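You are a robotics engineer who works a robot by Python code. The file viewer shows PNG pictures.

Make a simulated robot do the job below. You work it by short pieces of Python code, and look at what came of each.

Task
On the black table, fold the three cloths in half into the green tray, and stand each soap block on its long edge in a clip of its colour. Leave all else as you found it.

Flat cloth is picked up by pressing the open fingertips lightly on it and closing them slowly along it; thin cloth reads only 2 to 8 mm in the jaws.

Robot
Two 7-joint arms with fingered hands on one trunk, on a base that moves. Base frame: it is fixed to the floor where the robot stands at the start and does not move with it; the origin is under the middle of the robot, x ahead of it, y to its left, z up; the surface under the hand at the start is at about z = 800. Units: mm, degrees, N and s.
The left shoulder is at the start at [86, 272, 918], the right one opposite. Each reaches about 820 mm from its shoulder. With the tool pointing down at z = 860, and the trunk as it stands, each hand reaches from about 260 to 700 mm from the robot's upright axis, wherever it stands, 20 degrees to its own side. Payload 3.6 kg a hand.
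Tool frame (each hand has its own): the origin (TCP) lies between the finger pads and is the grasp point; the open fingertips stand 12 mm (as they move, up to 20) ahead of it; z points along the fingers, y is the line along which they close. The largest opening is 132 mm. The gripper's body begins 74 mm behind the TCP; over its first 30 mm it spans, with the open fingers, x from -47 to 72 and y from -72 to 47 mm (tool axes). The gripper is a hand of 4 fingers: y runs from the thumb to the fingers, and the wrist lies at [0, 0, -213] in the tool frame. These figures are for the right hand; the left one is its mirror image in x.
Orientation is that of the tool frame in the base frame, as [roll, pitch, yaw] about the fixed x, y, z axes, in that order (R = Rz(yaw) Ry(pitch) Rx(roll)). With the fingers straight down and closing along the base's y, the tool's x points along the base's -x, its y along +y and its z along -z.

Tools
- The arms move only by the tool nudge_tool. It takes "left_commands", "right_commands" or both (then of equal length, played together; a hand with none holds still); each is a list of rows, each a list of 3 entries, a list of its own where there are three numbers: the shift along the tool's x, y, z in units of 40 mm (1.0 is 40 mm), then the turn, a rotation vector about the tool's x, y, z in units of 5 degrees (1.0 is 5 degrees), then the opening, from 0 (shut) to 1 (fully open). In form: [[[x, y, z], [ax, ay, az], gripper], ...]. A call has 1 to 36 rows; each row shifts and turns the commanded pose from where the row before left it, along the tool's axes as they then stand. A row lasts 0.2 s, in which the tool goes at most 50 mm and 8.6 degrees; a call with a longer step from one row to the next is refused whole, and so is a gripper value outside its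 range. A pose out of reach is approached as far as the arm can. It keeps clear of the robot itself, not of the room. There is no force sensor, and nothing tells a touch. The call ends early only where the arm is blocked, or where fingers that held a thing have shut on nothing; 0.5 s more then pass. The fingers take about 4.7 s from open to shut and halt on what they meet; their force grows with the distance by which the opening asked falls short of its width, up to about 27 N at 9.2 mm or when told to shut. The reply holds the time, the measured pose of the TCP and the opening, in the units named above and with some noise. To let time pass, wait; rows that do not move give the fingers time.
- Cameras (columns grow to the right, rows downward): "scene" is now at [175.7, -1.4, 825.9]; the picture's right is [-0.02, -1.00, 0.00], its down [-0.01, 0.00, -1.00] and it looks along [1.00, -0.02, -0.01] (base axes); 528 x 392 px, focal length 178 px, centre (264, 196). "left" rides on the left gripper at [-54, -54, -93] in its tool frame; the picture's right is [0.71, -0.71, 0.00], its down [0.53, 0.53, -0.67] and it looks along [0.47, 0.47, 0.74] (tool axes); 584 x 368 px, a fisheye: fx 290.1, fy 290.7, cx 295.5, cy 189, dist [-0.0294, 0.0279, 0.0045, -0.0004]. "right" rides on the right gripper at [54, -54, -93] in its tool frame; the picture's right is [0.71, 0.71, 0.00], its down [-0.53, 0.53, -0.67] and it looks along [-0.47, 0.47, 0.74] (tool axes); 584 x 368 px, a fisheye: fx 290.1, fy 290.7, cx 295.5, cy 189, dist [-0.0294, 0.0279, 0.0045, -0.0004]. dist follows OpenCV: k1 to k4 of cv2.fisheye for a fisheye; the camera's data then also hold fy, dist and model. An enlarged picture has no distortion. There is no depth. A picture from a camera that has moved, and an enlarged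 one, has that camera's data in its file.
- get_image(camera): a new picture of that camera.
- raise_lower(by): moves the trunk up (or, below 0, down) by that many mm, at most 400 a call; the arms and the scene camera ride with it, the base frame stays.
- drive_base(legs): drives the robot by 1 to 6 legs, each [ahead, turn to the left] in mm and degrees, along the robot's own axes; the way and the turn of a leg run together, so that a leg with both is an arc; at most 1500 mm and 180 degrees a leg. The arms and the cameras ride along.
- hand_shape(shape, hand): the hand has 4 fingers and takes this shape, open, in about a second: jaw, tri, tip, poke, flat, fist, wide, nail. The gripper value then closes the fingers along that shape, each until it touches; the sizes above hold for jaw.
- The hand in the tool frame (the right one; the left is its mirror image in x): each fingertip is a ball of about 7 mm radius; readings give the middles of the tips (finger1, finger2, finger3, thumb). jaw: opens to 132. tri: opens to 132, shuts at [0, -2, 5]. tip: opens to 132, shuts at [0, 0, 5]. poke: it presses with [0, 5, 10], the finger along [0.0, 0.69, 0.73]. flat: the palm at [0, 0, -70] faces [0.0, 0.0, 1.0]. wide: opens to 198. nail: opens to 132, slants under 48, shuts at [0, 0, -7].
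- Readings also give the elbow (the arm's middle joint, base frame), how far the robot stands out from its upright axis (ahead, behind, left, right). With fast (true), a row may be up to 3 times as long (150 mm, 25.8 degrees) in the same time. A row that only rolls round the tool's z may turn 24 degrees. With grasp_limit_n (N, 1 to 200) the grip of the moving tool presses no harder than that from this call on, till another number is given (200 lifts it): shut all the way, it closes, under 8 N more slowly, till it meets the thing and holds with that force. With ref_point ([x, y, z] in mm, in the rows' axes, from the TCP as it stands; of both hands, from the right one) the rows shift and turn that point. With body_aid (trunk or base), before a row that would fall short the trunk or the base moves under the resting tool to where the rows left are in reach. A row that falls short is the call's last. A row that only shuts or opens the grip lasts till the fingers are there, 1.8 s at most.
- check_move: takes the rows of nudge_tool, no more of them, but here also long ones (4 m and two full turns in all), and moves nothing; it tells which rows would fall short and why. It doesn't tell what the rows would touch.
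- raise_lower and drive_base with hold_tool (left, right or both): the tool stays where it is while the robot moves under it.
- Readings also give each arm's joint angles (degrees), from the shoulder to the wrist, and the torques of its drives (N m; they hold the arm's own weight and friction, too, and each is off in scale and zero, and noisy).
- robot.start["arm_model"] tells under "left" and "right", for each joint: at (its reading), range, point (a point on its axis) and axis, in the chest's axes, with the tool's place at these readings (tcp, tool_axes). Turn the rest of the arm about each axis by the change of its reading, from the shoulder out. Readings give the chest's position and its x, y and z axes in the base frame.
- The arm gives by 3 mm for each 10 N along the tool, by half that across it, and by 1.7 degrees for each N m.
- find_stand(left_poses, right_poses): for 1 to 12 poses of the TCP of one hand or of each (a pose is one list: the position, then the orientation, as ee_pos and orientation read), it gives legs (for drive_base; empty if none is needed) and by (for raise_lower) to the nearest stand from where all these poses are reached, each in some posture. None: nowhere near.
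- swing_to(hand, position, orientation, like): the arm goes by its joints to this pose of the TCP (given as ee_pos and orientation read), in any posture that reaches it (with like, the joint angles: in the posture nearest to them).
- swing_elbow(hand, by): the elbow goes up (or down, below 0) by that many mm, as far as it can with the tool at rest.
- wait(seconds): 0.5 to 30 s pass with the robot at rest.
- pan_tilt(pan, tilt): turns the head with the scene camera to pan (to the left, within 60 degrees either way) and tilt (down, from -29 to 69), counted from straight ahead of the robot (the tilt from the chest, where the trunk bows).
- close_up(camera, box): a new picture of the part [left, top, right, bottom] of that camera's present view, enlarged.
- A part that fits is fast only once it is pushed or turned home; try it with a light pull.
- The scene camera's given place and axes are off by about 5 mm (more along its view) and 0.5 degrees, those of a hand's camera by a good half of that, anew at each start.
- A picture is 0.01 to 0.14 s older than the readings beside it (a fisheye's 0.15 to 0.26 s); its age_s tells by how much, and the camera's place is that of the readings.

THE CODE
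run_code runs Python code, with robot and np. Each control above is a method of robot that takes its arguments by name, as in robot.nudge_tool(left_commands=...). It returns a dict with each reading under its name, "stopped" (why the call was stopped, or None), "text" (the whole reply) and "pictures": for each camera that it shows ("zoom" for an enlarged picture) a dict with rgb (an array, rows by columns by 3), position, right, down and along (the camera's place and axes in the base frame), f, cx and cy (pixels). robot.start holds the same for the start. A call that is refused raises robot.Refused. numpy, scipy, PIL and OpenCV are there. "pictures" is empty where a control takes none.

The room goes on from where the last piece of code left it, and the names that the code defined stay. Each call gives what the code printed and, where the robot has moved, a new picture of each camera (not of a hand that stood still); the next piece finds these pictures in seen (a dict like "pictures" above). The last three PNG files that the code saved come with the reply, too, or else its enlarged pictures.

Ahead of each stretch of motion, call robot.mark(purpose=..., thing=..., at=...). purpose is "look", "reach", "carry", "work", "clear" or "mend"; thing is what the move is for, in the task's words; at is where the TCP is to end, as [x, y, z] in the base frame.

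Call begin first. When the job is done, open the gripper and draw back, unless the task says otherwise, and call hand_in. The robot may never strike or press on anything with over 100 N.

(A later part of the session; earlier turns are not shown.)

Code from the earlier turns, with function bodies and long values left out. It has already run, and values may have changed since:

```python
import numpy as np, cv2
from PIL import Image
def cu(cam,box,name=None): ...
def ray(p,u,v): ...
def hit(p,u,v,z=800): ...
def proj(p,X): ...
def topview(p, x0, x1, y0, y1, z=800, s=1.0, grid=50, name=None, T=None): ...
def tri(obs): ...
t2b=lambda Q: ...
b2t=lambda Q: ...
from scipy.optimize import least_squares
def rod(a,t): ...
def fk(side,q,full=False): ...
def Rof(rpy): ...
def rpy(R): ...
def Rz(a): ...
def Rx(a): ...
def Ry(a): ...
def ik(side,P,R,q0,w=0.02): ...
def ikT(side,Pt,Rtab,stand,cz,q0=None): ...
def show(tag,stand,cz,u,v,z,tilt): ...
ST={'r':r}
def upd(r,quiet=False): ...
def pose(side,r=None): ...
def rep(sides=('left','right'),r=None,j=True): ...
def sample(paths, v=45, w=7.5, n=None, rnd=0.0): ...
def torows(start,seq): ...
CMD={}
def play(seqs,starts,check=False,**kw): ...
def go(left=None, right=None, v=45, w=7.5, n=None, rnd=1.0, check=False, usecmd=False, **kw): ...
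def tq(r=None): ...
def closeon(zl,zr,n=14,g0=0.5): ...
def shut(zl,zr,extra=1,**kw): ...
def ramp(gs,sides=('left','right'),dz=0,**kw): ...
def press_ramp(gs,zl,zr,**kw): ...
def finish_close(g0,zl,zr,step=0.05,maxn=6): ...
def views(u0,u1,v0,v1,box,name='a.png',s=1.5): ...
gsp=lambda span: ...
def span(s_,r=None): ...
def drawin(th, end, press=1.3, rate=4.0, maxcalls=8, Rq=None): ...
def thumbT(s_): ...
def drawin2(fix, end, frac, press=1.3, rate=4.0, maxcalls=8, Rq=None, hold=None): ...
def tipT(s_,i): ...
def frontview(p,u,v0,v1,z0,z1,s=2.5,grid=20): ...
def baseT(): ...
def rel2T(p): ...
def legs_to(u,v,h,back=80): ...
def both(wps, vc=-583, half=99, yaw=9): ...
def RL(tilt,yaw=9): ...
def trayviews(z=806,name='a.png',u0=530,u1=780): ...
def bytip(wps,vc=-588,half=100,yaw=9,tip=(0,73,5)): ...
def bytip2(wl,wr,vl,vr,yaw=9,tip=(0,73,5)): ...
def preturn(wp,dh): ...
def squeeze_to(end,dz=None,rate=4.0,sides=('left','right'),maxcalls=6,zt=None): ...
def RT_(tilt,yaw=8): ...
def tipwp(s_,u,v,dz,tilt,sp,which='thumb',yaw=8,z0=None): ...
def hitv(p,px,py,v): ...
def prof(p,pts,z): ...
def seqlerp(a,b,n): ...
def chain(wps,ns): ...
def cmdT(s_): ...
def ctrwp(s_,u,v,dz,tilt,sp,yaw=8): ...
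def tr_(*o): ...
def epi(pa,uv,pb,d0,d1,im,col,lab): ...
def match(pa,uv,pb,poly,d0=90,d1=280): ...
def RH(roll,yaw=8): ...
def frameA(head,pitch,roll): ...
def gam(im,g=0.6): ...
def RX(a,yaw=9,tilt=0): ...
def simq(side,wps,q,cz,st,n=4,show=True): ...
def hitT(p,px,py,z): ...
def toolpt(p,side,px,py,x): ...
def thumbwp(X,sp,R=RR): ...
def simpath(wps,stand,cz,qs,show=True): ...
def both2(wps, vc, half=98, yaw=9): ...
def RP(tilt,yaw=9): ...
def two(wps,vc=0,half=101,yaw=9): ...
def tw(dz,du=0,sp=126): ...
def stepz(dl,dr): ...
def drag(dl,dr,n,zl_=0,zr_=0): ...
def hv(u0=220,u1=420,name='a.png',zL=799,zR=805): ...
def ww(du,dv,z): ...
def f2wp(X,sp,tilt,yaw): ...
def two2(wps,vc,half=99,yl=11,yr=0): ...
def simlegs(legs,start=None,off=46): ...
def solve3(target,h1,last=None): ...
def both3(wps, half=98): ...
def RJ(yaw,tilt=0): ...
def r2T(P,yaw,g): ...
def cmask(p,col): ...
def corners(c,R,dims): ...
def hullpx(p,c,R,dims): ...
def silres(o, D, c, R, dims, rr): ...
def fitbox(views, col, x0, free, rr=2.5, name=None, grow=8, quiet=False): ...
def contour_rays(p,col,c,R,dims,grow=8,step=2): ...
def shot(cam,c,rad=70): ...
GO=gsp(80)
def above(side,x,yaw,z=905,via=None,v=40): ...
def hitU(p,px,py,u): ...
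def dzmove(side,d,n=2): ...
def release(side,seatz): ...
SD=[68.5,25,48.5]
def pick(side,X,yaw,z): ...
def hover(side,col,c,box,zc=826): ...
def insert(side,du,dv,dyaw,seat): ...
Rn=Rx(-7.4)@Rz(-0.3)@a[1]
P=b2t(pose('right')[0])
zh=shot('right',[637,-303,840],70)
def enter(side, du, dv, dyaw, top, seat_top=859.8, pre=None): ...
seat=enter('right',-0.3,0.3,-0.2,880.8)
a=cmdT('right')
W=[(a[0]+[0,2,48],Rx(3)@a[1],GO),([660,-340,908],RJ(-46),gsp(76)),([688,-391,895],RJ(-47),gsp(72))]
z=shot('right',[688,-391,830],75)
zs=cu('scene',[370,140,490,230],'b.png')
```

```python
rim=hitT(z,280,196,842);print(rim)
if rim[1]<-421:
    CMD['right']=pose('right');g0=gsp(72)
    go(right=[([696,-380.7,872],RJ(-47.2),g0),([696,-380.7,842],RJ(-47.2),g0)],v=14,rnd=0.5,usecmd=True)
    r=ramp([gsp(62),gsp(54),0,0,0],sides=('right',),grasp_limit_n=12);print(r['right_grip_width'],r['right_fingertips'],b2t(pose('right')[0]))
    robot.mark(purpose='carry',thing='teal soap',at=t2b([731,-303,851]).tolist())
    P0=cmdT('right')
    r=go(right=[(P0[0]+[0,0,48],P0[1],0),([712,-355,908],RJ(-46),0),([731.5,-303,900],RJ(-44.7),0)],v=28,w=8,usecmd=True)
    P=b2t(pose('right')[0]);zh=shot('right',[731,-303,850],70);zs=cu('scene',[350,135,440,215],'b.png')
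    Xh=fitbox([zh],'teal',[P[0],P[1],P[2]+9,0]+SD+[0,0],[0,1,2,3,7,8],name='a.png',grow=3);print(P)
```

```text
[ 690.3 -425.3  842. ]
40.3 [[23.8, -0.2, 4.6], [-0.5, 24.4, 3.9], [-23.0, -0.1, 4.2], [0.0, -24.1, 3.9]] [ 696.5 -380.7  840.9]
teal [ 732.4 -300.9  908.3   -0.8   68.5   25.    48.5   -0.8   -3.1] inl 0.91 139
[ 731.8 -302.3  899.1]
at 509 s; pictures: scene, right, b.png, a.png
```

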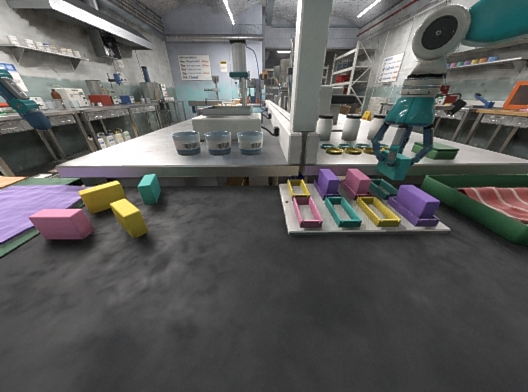

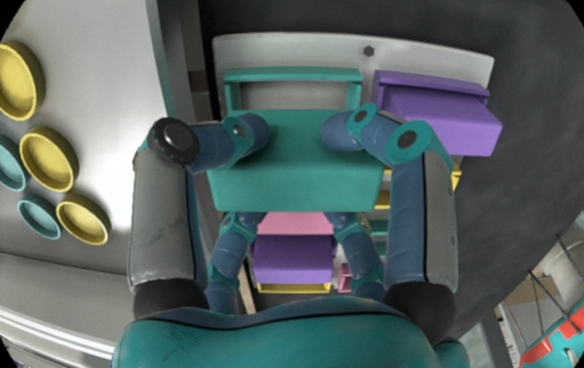

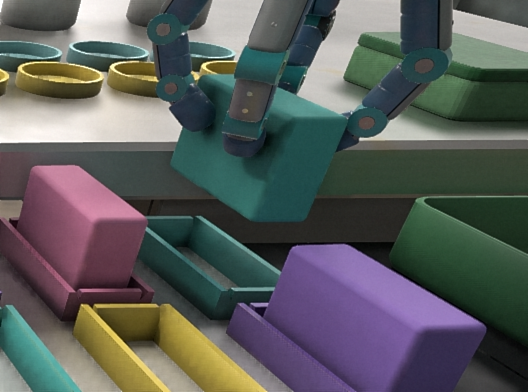

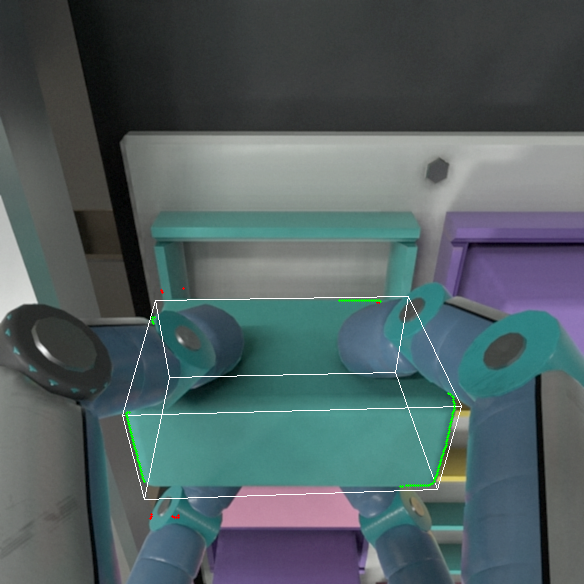

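```python
def fitpts(obs,x0,free,rr=2.5):
    x=np.array(list(x0)+[0]*(9-len(x0)),float)
    def mod(x): return np.array([x[0],x[1],x[2]-x[6]/2]),Rz(x[3])@Ry(x[8])@Rx(x[7]),x[4:7]
    O=[(b2t(np.array(p['position'])),np.array([b2t(ray(p,*q)[1]) for q in pts])) for p,pts in obs]
    def f(y):
        xx=x.copy();xx[free]=y;return np.concatenate([silres(o,D,*mod(xx),rr) for o,D in O])
    s=least_squares(f,x[free]);x[free]=s.x;print(np.round(x,1),'res',np.round(np.abs(s.fun).max(),2));return x
Xh=fitpts([(zh,[(170,486),(290,486),(415,486),(220,300),(370,300),(128,420),(142,470),(455,412),(441,470)])],[732,-301,908,0]+SD,[0,1,2,3,7])
print(hitT(zh,152,226,826),hitT(zh,420,226,826))
Xs=fitbox([zs],'teal',[Xh[0]+2,-301,908,0]+SD,[1,2,3,7],name='a.png',grow=2)
print(hitU(zs,220,290,691.5),hitU(zs,126,217,775),hitU(zs,203,217,775),hitU(zs,245,221,700.5),hitU(zs,305,221,700.5))
```

```text
[ 731.5 -301.9  908.5   -0.1   68.5   25.    48.5    0.9    0. ] res 0.12
[ 774.3 -321.2  826. ] [ 691.3 -320.9  826. ]
teal [ 733.5 -301.9  905.4   -0.3   68.5   25.    48.5    0.4    0. ] inl 0.88 175
[ 691.5 -280.6  826.9] [ 775.  -280.6  825.2] [ 775. -323.  825.] [ 700.5 -286.8  857.6] [ 700.5 -314.3  857.5]
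at 509 s; pictures: a.png
```

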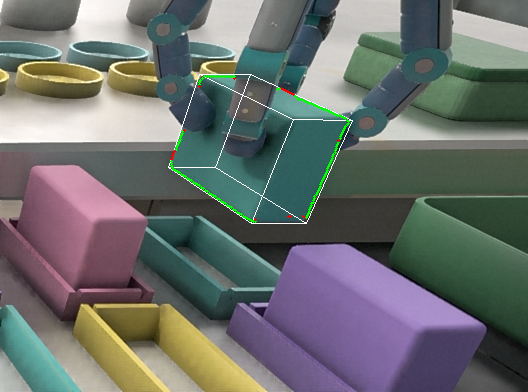

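```python
robot.mark(purpose='work',thing='press the teal soap into its clip',at=t2b([733,-302,850]).tolist())
seat=enter('right',1.1,0.1,-0.1,908.5)
zs=cu('scene',[345,150,445,225],'b.png')
```

```text
entered [ 734.2 -303.3  860.3] lag 1.9
home [ 733.8 -303.4  850.1] lag 4.7 above expected seat -0.3 w 41.1
at 512 s; pictures: scene, right, b.png
```

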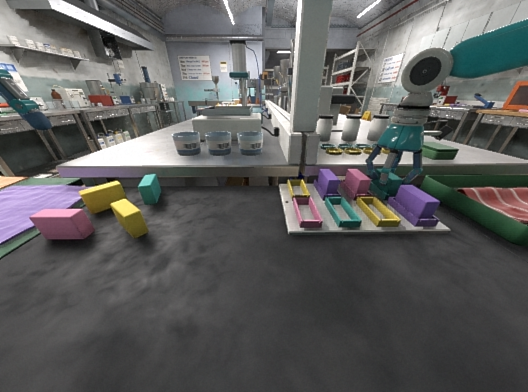

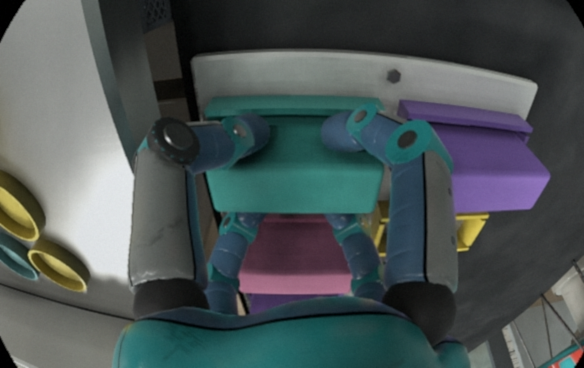

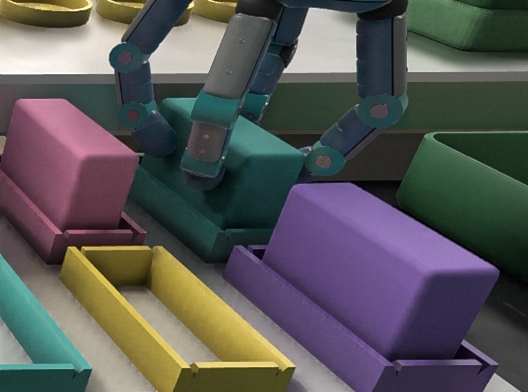

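```python
robot.mark(purpose='clear',thing='teal soap',at=t2b([715,-310,980]).tolist())
r=release('right',seat)
a=cmdT('right')
r=go(right=[(a[0]+[0,0,50],a[1],GO),(a[0]+[-20,-8,130],a[1],GO)],v=30,usecmd=True)
zs=cu('scene',[20,150,180,260])
S={}
for k,col,x in (('Y1','yellow',[610,245,850,53]),('P2','pink',[592,350,850,90]),('Y2','yellow',[700,340,850,-40]),('T2','teal',[730,275,850,0])):
    try: S[k]=fitbox([zs],col,x+SD,[0,1,3],grow=25,name='a.png' if k=='Y2' else ('b.png' if k=='T2' else None))
    except Exception as e: print(k,e)
Image.fromarray(gam(topview(zs,540,800,180,440,z=850,s=3,grid=25,T=t2b),.8)).save('c.png')
```

```text
yellow [602.4 249.8 850.   77.4  68.5  25.   48.5   0.    0. ] inl 0.5 84
pink [595.5 347.  850.   89.6  68.5  25.   48.5   0.    0. ] inl 0.9 240
yellow [692.6 348.8 850.  -39.6  68.5  25.   48.5   0.    0. ] inl 0.52 121
teal [728.5 267.7 850.   18.1  68.5  25.   48.5   0.    0. ] inl 0.73 132
at 515 s; pictures: scene, right, a.png, b.png, c.png
```

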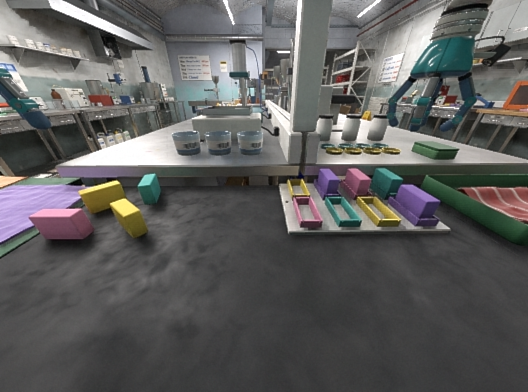

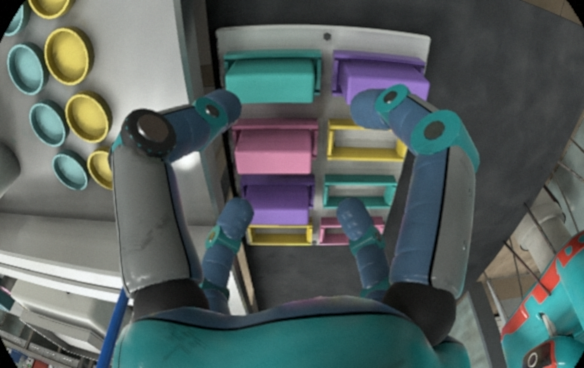

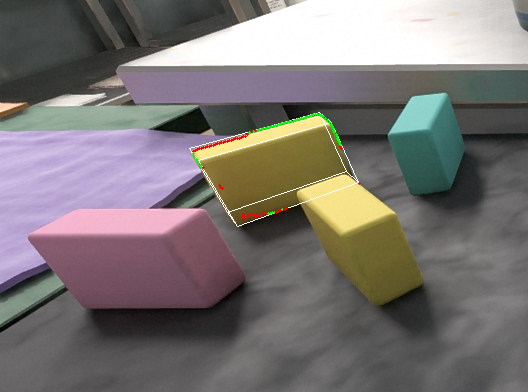

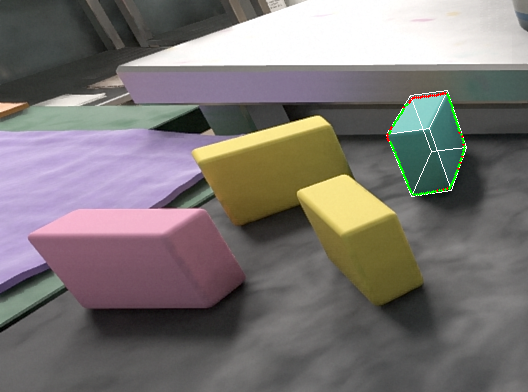

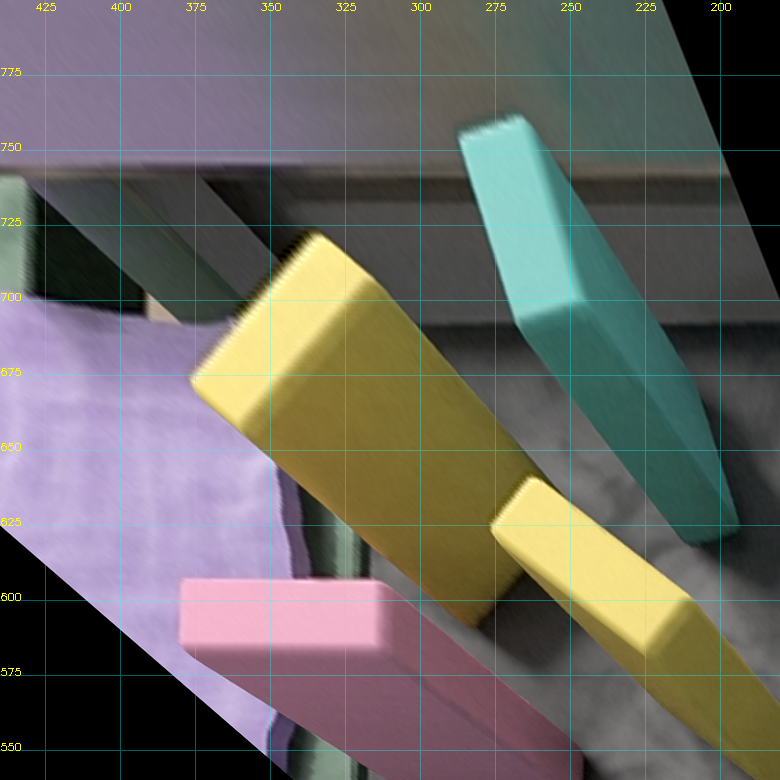

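```python
S={'Y1':[612,243,850,51],'P2':[596,346,850,90],'Y2':[690,345,850,-42],'T2':[727,267,850,16]}
st2=(177,15,-26)
W=[([612,243,895],RJ(-84),0),([612,243,842],RJ(-84),0),([637,-232,900],RJ(-135),0),([637,-232,846],RJ(-135),0),([727,267,842],RJ(-119),0),([637,-160,846],RJ(-135),0),([690,345,842],RJ(-177),0),([731,-87,846],RJ(-135),0),([596,346,842],RJ(-45),0),([637,-88,846],RJ(-135),0)]
simpath({'left':[([670,11,1000],RJ(-36),0)]+W},st2,1128,{'left':ST['r']['left_joint angles']});
```

```text
left [ 670.   11. 1000.] [107.  61. -99. 105. -68.  75.  49.] 0.0 0.0 elbow z 1278
left [612. 243. 895.] [  93.  102. -110.  136.  -91.   64.   -9.] 0.0 0.0 elbow z 1234
left [612. 243. 842.] [  86.   96. -114.  134. -100.   56.   -4.] 0.0 0.0 elbow z 1219
left [ 637. -232.  900.] [ 96.  11. -91.  52. -75.  78. -51.] 0.0 0.0 elbow z 1165
left [ 637. -232.  846.] [ 92.   7. -93.  48. -77.  74. -52.] 0.0 0.0 elbow z 1132
left [727. 267. 842.] [  81.   90. -106.  108.  -84.   58.  -64.] 0.0 0.0 elbow z 1206
left [ 637. -160.  846.] [ 91.  24. -95.  75. -81.  69. -43.] 0.0 0.0 elbow z 1155
left [690. 345. 842.] [  79.  104. -110.  114.  -86.   55. -130.] 0.0 0.0 elbow z 1219
left [731. -87. 846.] [ 89.  34. -99.  70. -77.  68. -59.] 0.0 0.0 elbow z 1160
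left [596. 346. 842.] [  81.  115. -116.  133.  -99.   54.   13.] 0.0 0.0 elbow z 1228
left [637. -88. 846.] [ 90.  37. -97.  92. -84.  67. -38.] 0.0 0.0 elbow z 1170
at 515 s; pictures: none, as the robot has not moved
```

```python
robot.mark(purpose='reach',thing='yellow soap',at=t2b([612,243,840]).tolist())
r=upd(robot.drive_base(legs=[[0,-43.6]]));rep()
r=upd(robot.pan_tilt(pan=12,tilt=30))
for s_ in ('left','right'): CMD[s_]=pose(s_)
W=[([630,180,940],RJ(-72),GO),([612,243,893],RJ(-84),GO)]
c=go(left=W,v=36,w=8,check=True)
if 'every row' in c['text']:
    r=go(left=W,v=36,w=8);rep(('left',))
    z=shot('left',[612,243,830],60)
    X=fitbox([z],'yellow',S['Y1']+SD,[0,1,2,3],name='a.png',grow=12)
```

```text
left T [687.2   9.3 999.7] rpyT [-180.     0.  -125.6] w 131.7 ('q', [109.3, 62.0, -98.4, 105.8, -68.7, 75.5, 49.6])
right T [ 386.7 -566.5  979.2] rpyT [-179.9   -0.1 -177.9] w 66.2 ('q', [69.8, 89.8, -62.4, 105.2, 99.9, -88.8, -85.4])
t 518.4 base T [190.7   8.9] -25.4 chest [193.2, -46.4, 1127.5]
every row is in reach
left fingertips at the last pose, as now bent (base frame): [[727.0, 65.0, 888.0], [666.0, 148.0, 887.0], [583.0, 87.0, 888.0], [643.0, 4.0, 887.0]]
left T [612.8 242.9 893.1] rpyT [ 179.9   -0.1 -173.8] w 66.2 ('q', [90.2, 104.7, -105.8, 139.8, -92.6, 65.3, -7.6])
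t 522.9 base T [190.7   8.9] -25.4 chest [192.9, -46.2, 1127.5]
yellow [609.2 246.  852.5  52.1  68.5  25.   48.5   0.    0. ] inl 0.98 386
at 523 s; pictures: scene, right, left, a.png
```

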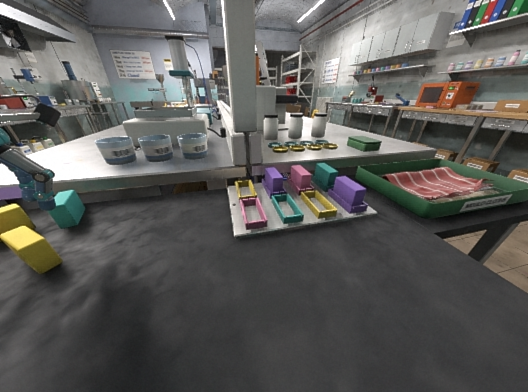

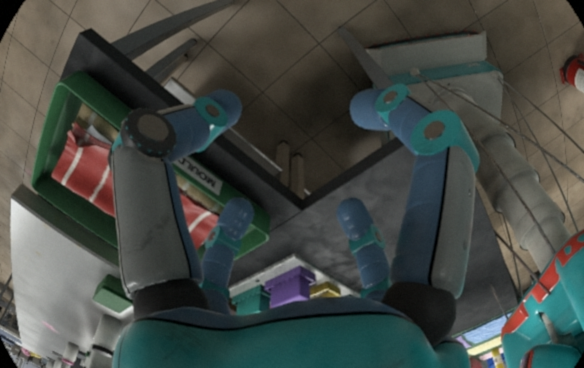

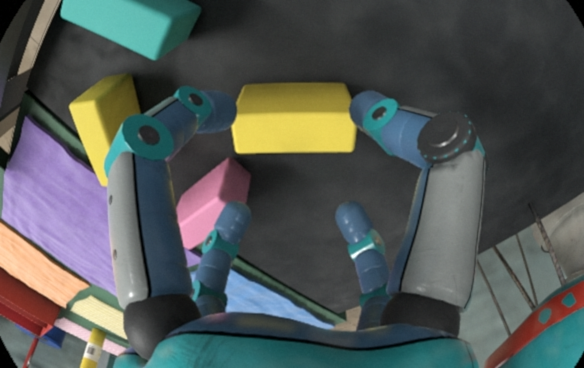

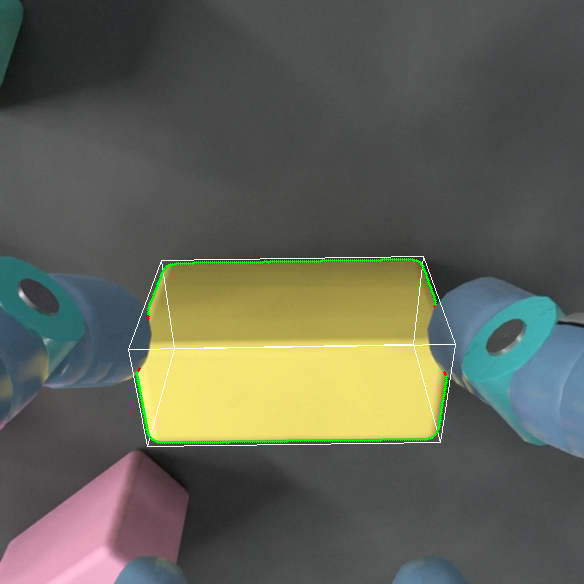

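```python
r=pick('left',[609.3,245.8],52.1-135,840)
robot.mark(purpose='carry',thing='yellow soap',at=t2b([637,-232,848]).tolist())
P0=cmdT('left')
W=[(P0[0]+[0,0,42],P0[1],0),([612,195,915],RJ(-90),0),([634,-205,915],RJ(-132),0),([637,-231,900],RJ(-135),0)]
r=go(left=W,v=40,w=8,usecmd=True);rep(('left',))
def look(side,col,c,box):
    P=b2t(pose(side)[0]);zh=shot(side,[c[0],c[1],850],70);zs=cu('scene',box)
    Xh=fitbox([zh],col,[P[0],P[1],P[2]+11,0]+SD+[0,0],[0,1,2,3,7],name='a.png',grow=4);print('TCP',P)
    Image.fromarray(gam(zs['rgb'],.8)).save('b.png');return zh,zs,Xh
zh,zs,Xh=look('left','yellow',(637,-231),[275,150,375,225])
```

```text
grip 45.9 [[-25.6, -0.5, 2.9], [-0.1, 23.5, 2.9], [23.6, 0.3, 2.4], [-0.2, -25.7, 2.8]] [609.9 245.9 839.8]
left T [ 634.5 -231.5  900.8] rpyT [180.   -0.1 135. ] w 45.5 ('q', [99.4, 13.8, -90.6, 60.8, -75.7, 77.2, -45.3])
t 530.8 base T [190.7   8.9] -25.4 chest [193.3, -46.4, 1127.2]
yellow [ 636.  -234.6  918.2   12.8   68.5   25.    48.5  -24.6    0. ] inl 0.68 95
TCP [ 634.5 -231.5  900.8]
at 531 s; pictures: scene, left, a.png, b.png
```

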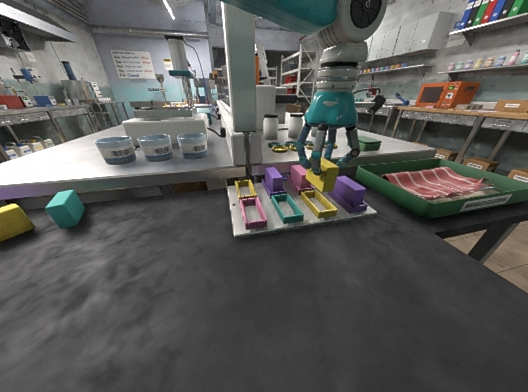

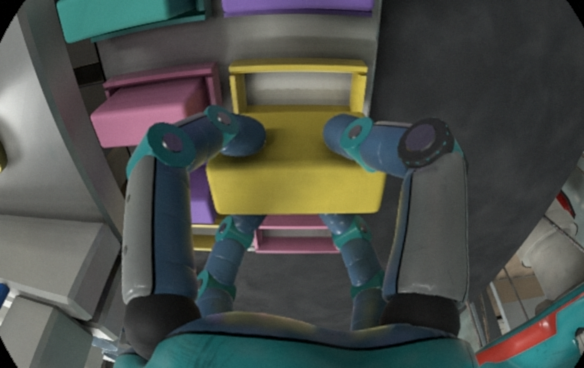

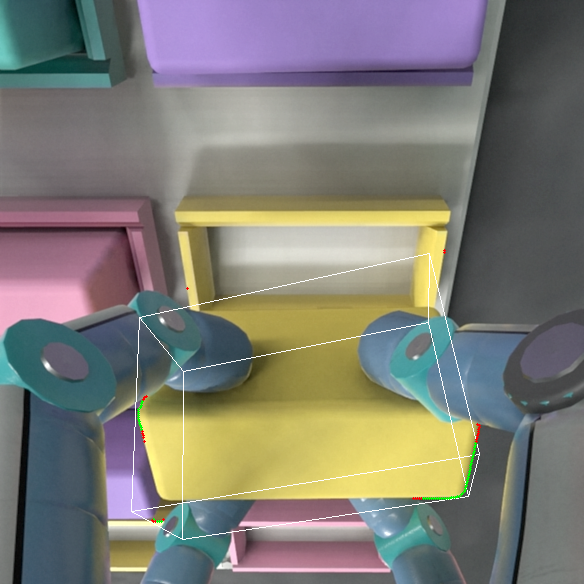

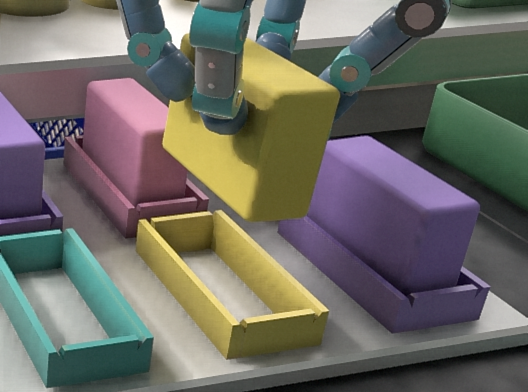

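```python
Xh=fitpts([(zh,[(180,499),(310,499),(445,499),(260,308),(380,308),(141,420),(153,478),(477,432),(469,480)])],[635,-231,911,0]+SD,[0,1,2,3,7])
for zc in (826,829): print(hitT(zh,176,210,zc),hitT(zh,449,210,zc))
for u_ in (596,):
    a=hitU(zs,232,325,u_);b=hitU(zs,329,311,u_);c=hitU(zs,137,220,u_+83.3);d=hitU(zs,219,211,u_+83.3);print(a,b,c,d,'centre v',(a[1]+b[1]+c[1]+d[1])/4)
Xs=fitpts([(zs,[(255,221),(295,217),(312,195),(335,105),(300,70),(170,145),(225,198),(166,125)])],[637,-231,911,0]+SD,[1,2,3,7])
im=gam(zh['rgb'],.8).copy();uv=proj(zh,t2b(corners(np.array([Xh[0],Xh[1],Xh[2]-24.25]),Rz(Xh[3])@Rx(Xh[7]),SD)))
Image.fromarray(im[180:520,120:500]).resize((1140,1020),Image.BICUBIC).save('a.png')
```

```text
[ 633.3 -232.9  912.7   -0.    68.5   25.    48.5    2.6    0. ] res 0.5
[ 673.3 -256.4  826. ] [ 591.4 -256.3  826. ]
[ 672.6 -257.3  829. ] [ 592.1 -257.2  829. ]
[ 596.  -212.1  828. ] [ 596.  -251.8  827.8] [ 679.3 -211.6  826.9] [ 679.3 -251.1  826.4] centre v -231.66769333077275
[ 637.  -228.   914.1   -0.4   68.5   25.    48.5    1.5    0. ] res 1.05
at 531 s; pictures: a.png
```

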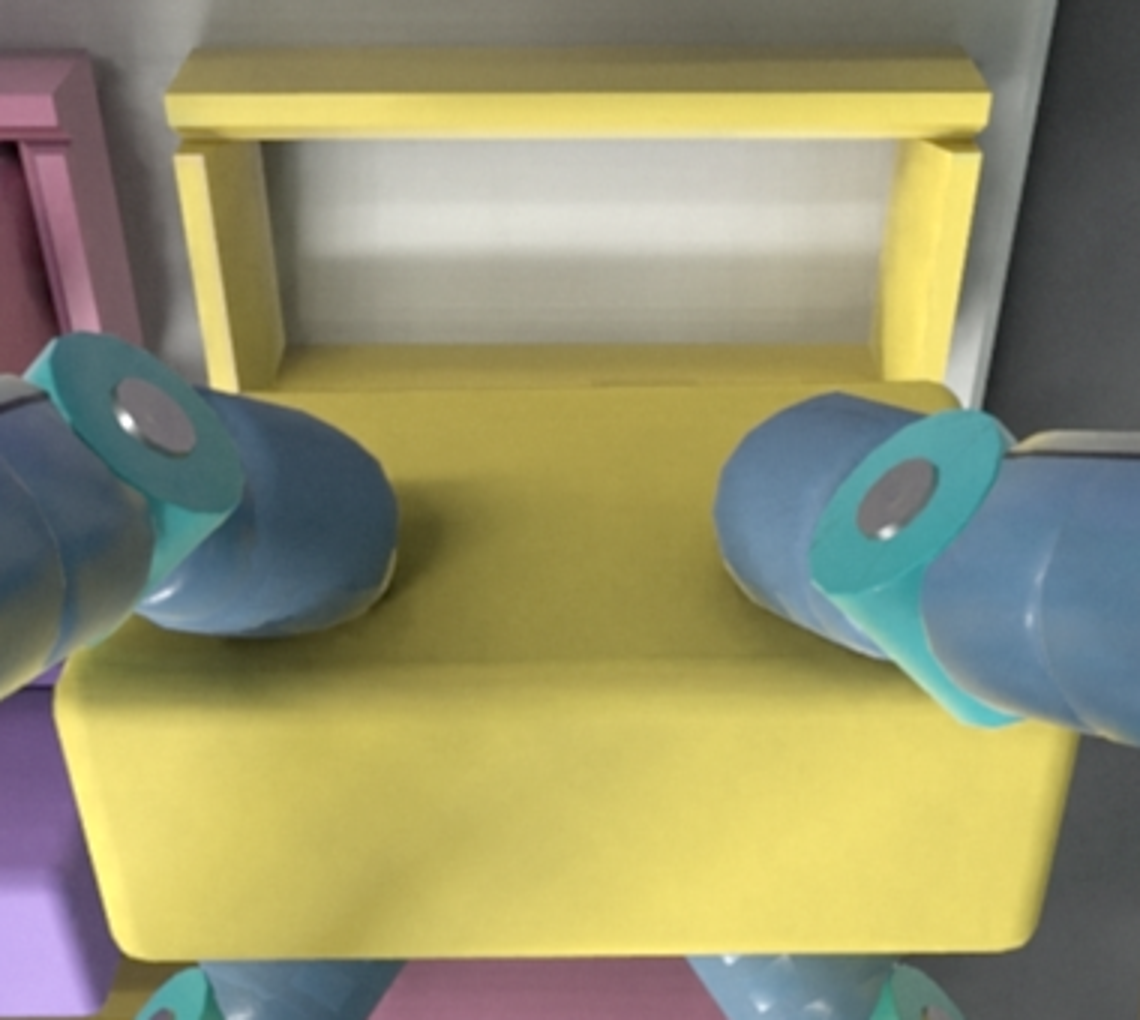

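```python
c3=lambda x,y:(x/3+120-.33,y/3+180-.33)
Xh=fitpts([(zh,[c3(*q) for q in [(200,961),(960,953),(400,388),(880,381),(58,720),(108,920),(1076,745),(1038,915)]])],[635,-231,911,0]+SD,[0,1,2,3,7])
for zc in (824,826): print(hitT(zh,*c3(164,95),zc),hitT(zh,*c3(991,93),zc))
Xs=fitbox([zs],'yellow',[Xh[0]+5.3,-228,913,0]+SD+[2,0],[1,2,3,7],grow=2,name='a.png')
```

```text
[ 633.5 -232.8  912.5    0.8   68.5   25.    48.5    2.5    0. ] res 0.13
[ 674.4 -255.4  824. ] [ 590.5 -255.4  824. ]
[ 673.9 -256.   826. ] [ 591.  -256.1  826. ]
yellow [ 638.8 -228.9  912.7    0.6   68.5   25.    48.5    3.9    0. ] inl 0.87 207
at 531 s; pictures: a.png
```

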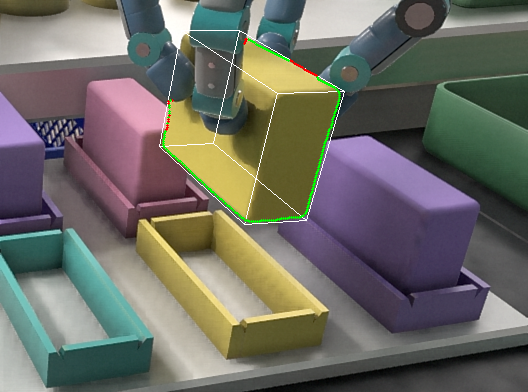

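```python
robot.mark(purpose='work',thing='press the yellow soap into its clip',at=t2b([633,-234,847]).tolist())
seat=enter('left',-1.1,-2.2,-0.7,912.5,seat_top=858.9,pre=Rx(-3))
zs=cu('scene',[275,160,375,235],'b.png')
```

```text
entered [ 634.3 -234.   857.5] lag 2.3
home [ 635.  -234.4  846.3] lag 4.1 above expected seat -0.9 w 45.9
at 534 s; pictures: scene, left, b.png
```

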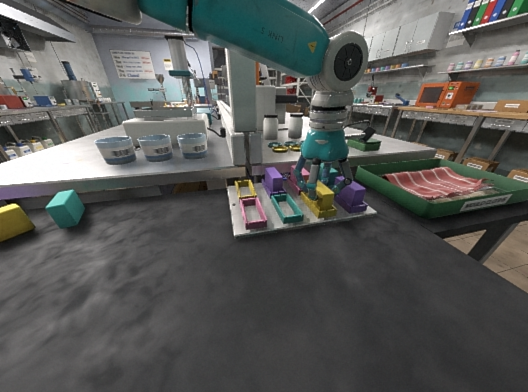

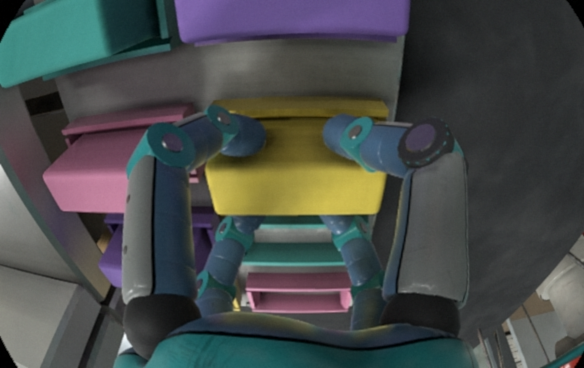

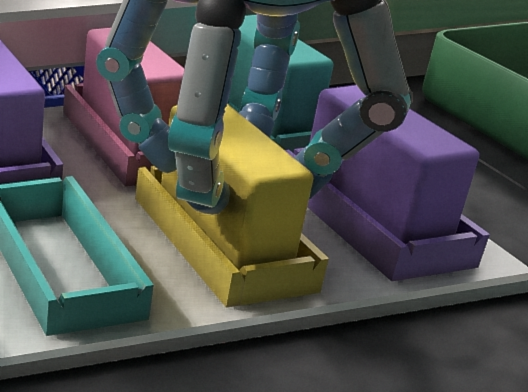

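```python
robot.mark(purpose='clear',thing='yellow soap',at=t2b([634,-234,892]).tolist())
r=release('left',seat+0.5)
robot.mark(purpose='reach',thing='second teal soap',at=t2b([725,270,840]).tolist())
a=cmdT('left');off=a[0]-b2t(pose('left')[0]);CMD['left']=(CMD['left'][0]-t2b([off[0],off[1],0]),CMD['left'][1]);a=cmdT('left')
W=[(a[0]+[0,0,45],a[1],GO),([645,-180,912],RJ(-133),GO),([718,235,912],RJ(-121),GO),([725,270,893],RJ(-119),GO)]
r=go(left=W,v=42,w=8,usecmd=True);rep(('left',))
z=shot('left',[725,270,830],65)
X=fitbox([z],'teal',[725,270,852,16]+SD,[0,1,2,3],name='a.png',grow=10)
```

```text
left T [727.8 269.8 893.6] rpyT [-179.7    0.1  150.8] w 65.9 ('q', [86.7, 98.3, -101.7, 113.8, -82.1, 65.6, -64.7])
t 539.5 base T [190.7   8.9] -25.4 chest [193.0, -46.1, 1127.5]
teal [726.9 269.3 852.1  17.5  68.5  25.   48.5   0.    0. ] inl 0.92 343
at 540 s; pictures: scene, left, a.png
```

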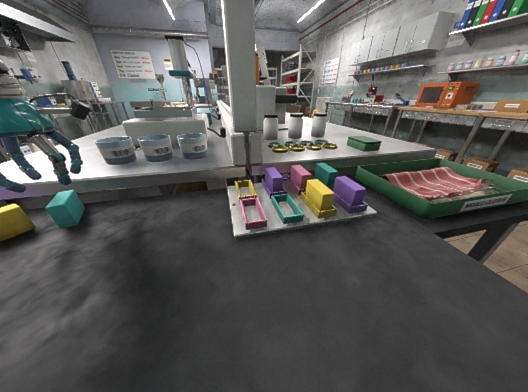

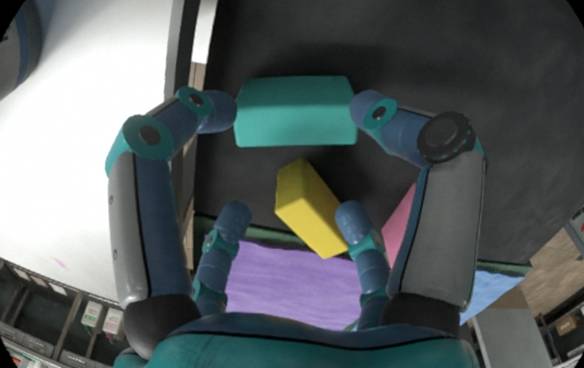

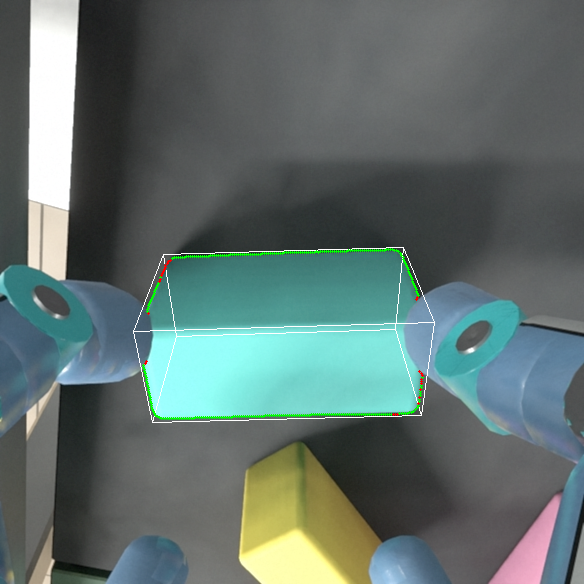

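```python
r=pick('left',[726.4,270.8],17.5-135,840)
robot.mark(purpose='carry',thing='second teal soap',at=t2b([633,-163,847]).tolist())
P0=cmdT('left')
W=[(P0[0]+[0,0,42],P0[1],0),([716,225,915],RJ(-120),0),([640,-138,915],RJ(-134),0),([634,-163,900],RJ(-135.3),0)]
r=go(left=W,v=40,w=8,usecmd=True);rep(('left',))
def look2(side,c,box):
    P=b2t(pose(side)[0]);zh=shot(side,[P[0],P[1],P[2]-50],70);zs=cu('scene',box)
    Image.fromarray(gam(zh['rgb'],.8)[180:520,120:500]).resize((1140,1020),Image.BICUBIC).save('a.png')
    Image.fromarray(gam(zs['rgb'],.8)).resize((1056,784),Image.BICUBIC).save('b.png');print('TCP',P);return zh,zs
zh,zs=look2('left',(633,-163),[240,150,340,225])
```

```text
grip 42.5 [[-23.9, 0.3, 4.0], [0.6, 23.6, 3.8], [24.2, 0.4, 3.1], [0.1, -25.2, 4.1]] [726.1 270.3 839.5]
left T [ 632.8 -163.4  897.8] rpyT [179.7  -0.1 134.7] w 42.5 ('q', [98.7, 27.4, -92.7, 82.5, -78.1, 73.3, -37.9])
t 546.6 base T [190.7   8.9] -25.4 chest [193.4, -46.2, 1128.5]
TCP [ 632.8 -163.4  897.8]
at 547 s; pictures: scene, left, a.png, b.png
```

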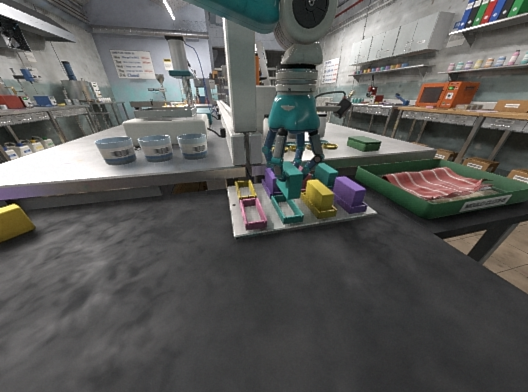

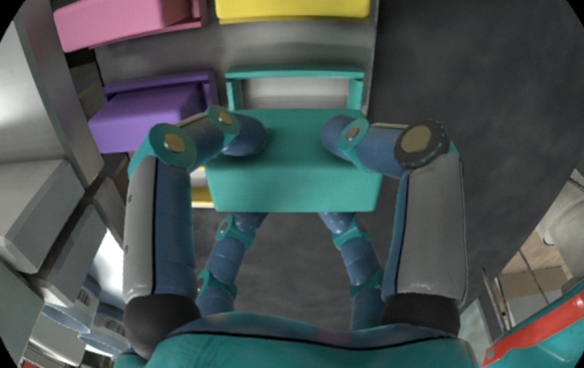

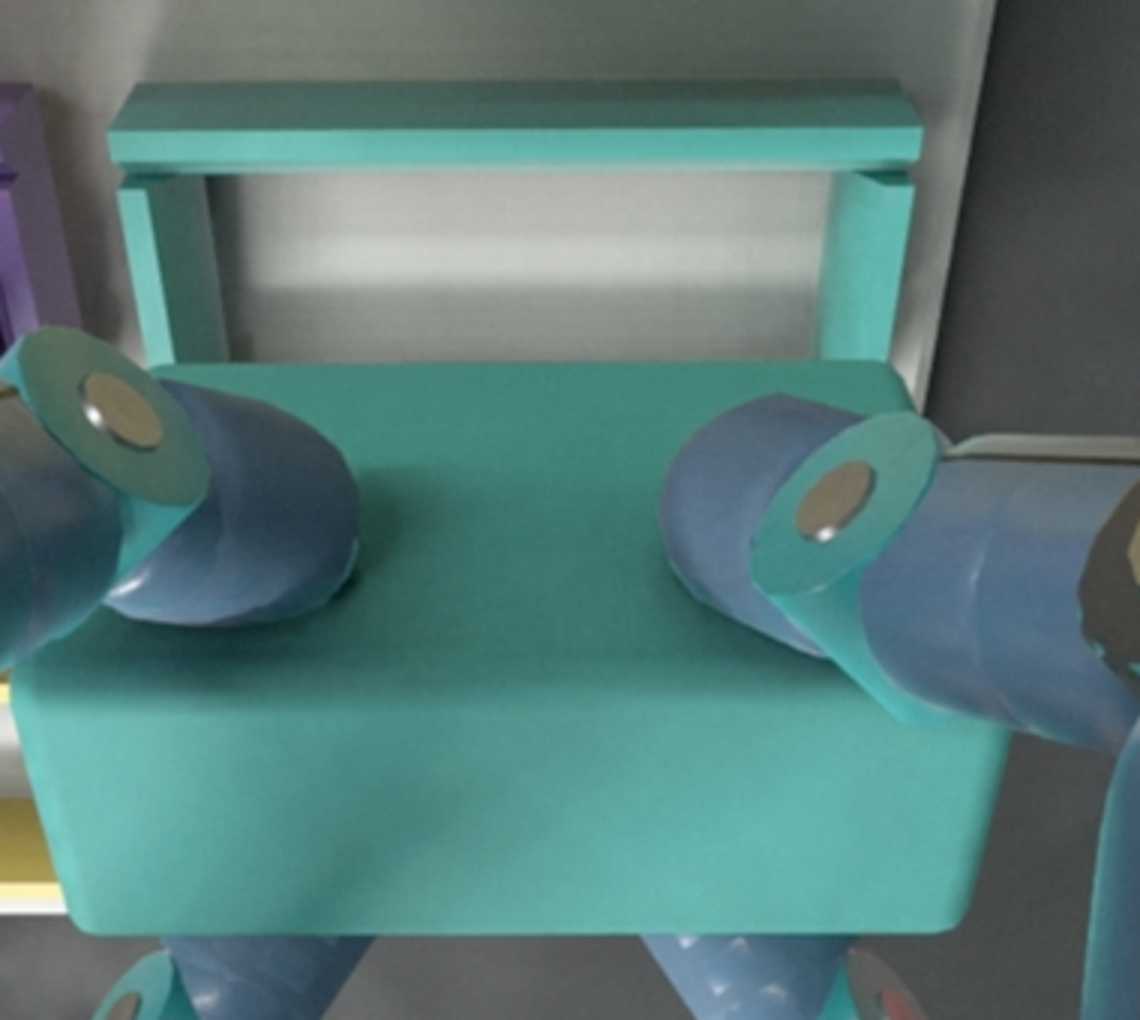

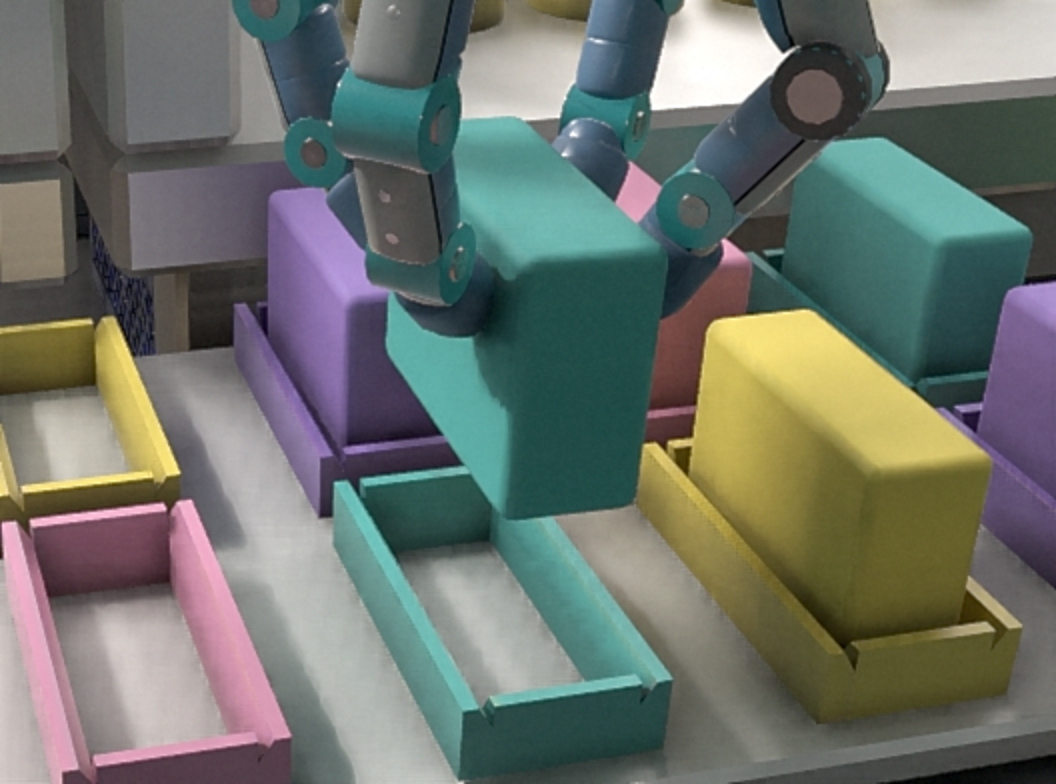

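```python
c2=lambda x,y:(x/2-.25,y/2-.25)
def offs(side,sp,cl,ssp=None,scl=None):
    P=b2t(pose(side)[0])
    Xh=fitpts([(zh,[c3(*q) for q in sp])],[P[0],P[1],P[2]+12,0]+SD,[0,1,2,3,7])
    a,b=hitT(zh,*c3(*cl[0]),826),hitT(zh,*c3(*cl[1]),826);L=np.linalg.norm(a-b);cam=b2t(zh['position']);zc=cam[2]-(cam[2]-826)*83.3/L
    a,b=hitT(zh,*c3(*cl[0]),zc),hitT(zh,*c3(*cl[1]),zc);yaw=np.degrees(np.arctan2(a[1]-b[1],a[0]-b[0]));c=(a+b)/2+[0,20,0]
    print('clip',c,'yaw',round(yaw,1),' => du,dv,dyaw',np.round([c[0]-Xh[0],c[1]-Xh[1],yaw-Xh[3]],1),'roll',round(Xh[7],1))
    if ssp:
        a=hitU(zs,*c2(*scl[0]),c[0]+5-41.6);b=hitU(zs,*c2(*scl[1]),c[0]+5-41.6)
        Xs=fitpts([(zs,[c2(*q) for q in ssp])],[Xh[0]+5,Xh[1],Xh[2],Xh[3]]+SD,[1,2,7]);print('scene dv',round((a[1]+b[1])/2-Xs[1],1),'clip z',a[2])
    return Xh,c
Xh,c=offs('left',[(120,936),(920,934),(250,364),(800,360),(12,700),(62,900),(1006,750),(968,900)],[(108,131),(923,127)],
  [(530,518),(610,511),(641,470),(664,290),(630,212),(540,135),(400,378),(480,488),(387,320)],[(462,712),(672,681)])
```

```text
[ 633.  -164.7  908.     0.    68.5   25.    48.5    0.2    0. ] res 0.23
clip [ 633.2 -164.1  823.7] yaw 0.0  => du,dv,dyaw [ 0.2  0.6 -0. ] roll 0.2
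[ 638.  -162.6  908.     0.    68.5   25.    48.5    2.5    0. ] res 0.76
scene dv 0.9 clip z 827.2811824375915
at 547 s; pictures: none, as the robot has not moved
```

```python
robot.mark(purpose='work',thing='press the second teal soap into its clip',at=t2b([633,-163,847]).tolist())
seat=enter('left',0.0,0.6,0,Xh[2],seat_top=c[2]+33.7,pre=Rx(-0.7))
zs=cu('scene',[240,160,340,235],'b.png')
```

```text
entered [ 633.7 -163.   858.4] lag 3.2
BLOCKED
at 548 s; pictures: scene, left, b.png
```

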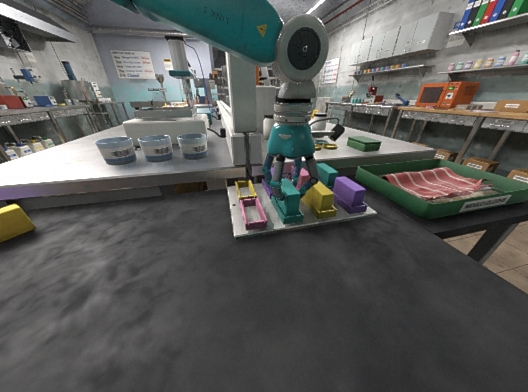

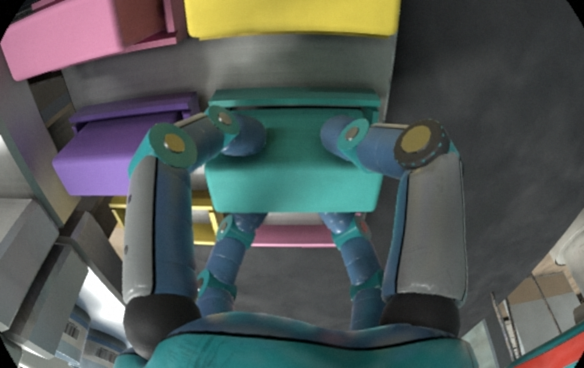

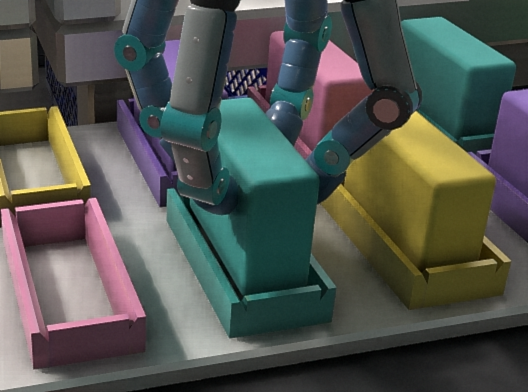

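```python
r=dzmove('left',-6,2);r=dzmove('left',-8,3)
print(b2t(pose('left')[0]),'expected seat',897.8-(908-857.4))
zs=cu('scene',[240,160,340,235],'b.png')
```

```text
cmd 851.4 meas 852.7 w 42.2 [11.63, 3.68, 3.34, -1.07] [0.6, 23.6, 3.8]
cmd 843.4 meas 847.7 w 42.2 [10.5, 3.31, 2.38, -0.71] [0.6, 23.6, 3.8]
[ 634.  -163.1  847.7] expected seat 847.1999999999999
at 550 s; pictures: scene, left, b.png
```

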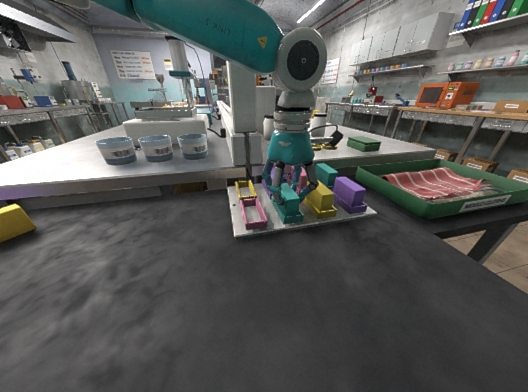

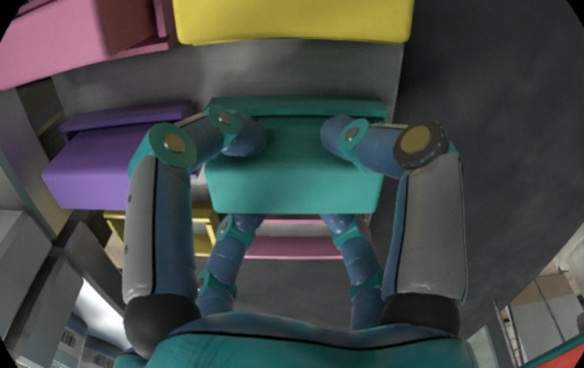

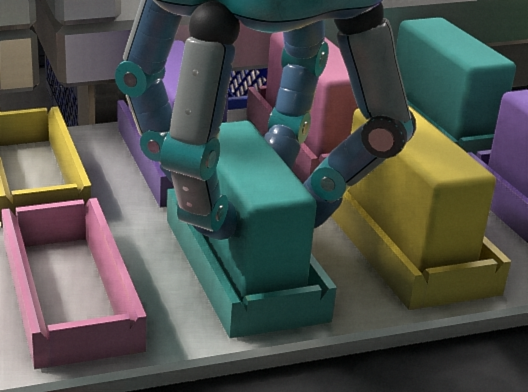

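```python
robot.mark(purpose='clear',thing='second teal soap',at=t2b([633,-163,892]).tolist())
r=release('left',850.3)
robot.mark(purpose='reach',thing='second yellow soap',at=t2b([690,346,840]).tolist())
CMD['left']=pose('left');a=cmdT('left')
W=[(a[0]+[0,0,45],a[1],GO),([640,-110,912],RJ(-139),GO),([686,310,912],RJ(-174),GO),([690,346,893],RJ(-177),GO)]
r=go(left=W,v=42,w=8,usecmd=True);rep(('left',))
z=shot('left',[690,346,830],65)
X=fitbox([z],'yellow',[690,346,852,-42]+SD,[0,1,2,3],name='a.png',grow=10)
```

```text
left T [691.3 346.8 891.1] rpyT [179.9   0.5  92.7] w 65.9 ('q', [80.8, 112.4, -101.1, 118.8, -82.7, 63.0, -133.0])
t 556.2 base T [190.7   8.9] -25.4 chest [192.9, -46.1, 1127.6]
yellow [687.3 353.7 850.1 -41.2  68.5  25.   48.5   0.    0. ] inl 0.89 277
at 556 s; pictures: scene, left, a.png
```

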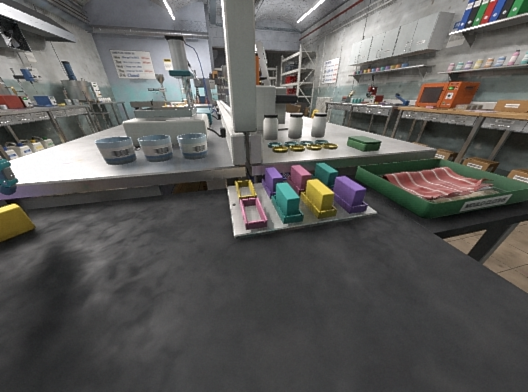

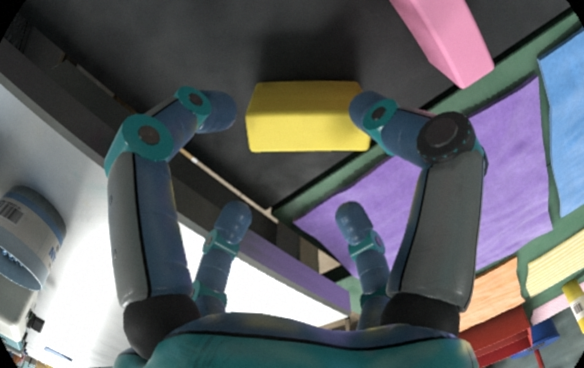

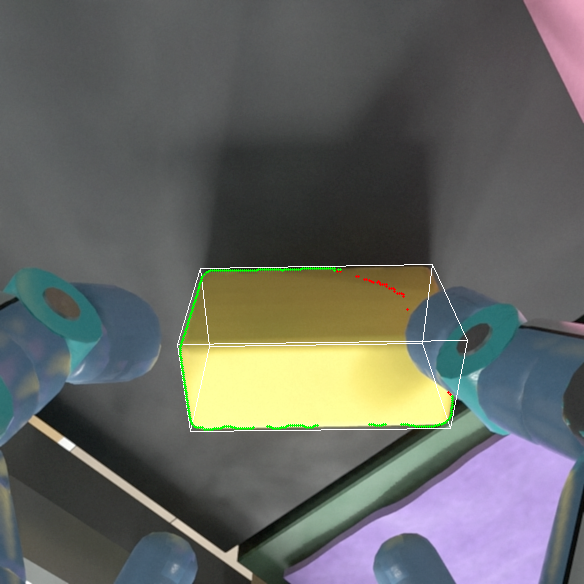

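```python
r=pick('left',[688.2,354.7],-41.2-135,839.5)
robot.mark(purpose='carry',thing='second yellow soap',at=t2b([727,-92,847]).tolist())
P0=cmdT('left')
W=[(P0[0]+[0,0,42],P0[1],0),([692,310,912],RJ(-172),0),([724,-66,912],RJ(-138),0),([727,-92,899],RJ(-135.3),0)]
r=go(left=W,v=40,w=8,usecmd=True);rep(('left',))
zh,zs=look2('left',(727,-92),[200,135,290,203])
```

```text
grip 44.8 [[-25.5, 0.7, 3.0], [-0.5, 24.2, 3.2], [24.3, 0.4, 3.1], [-0.4, -24.9, 3.0]] [688.1 354.1 839.2]
left T [728.  -93.5 897.1] rpyT [179.7  -0.4 134.6] w 44.4 ('q', [95.7, 38.6, -94.7, 78.6, -76.4, 73.5, -54.1])
t 563.1 base T [190.7   8.9] -25.4 chest [193.2, -46.5, 1127.3]
TCP [728.  -93.5 897.1]
at 563 s; pictures: scene, left, a.png, b.png
```

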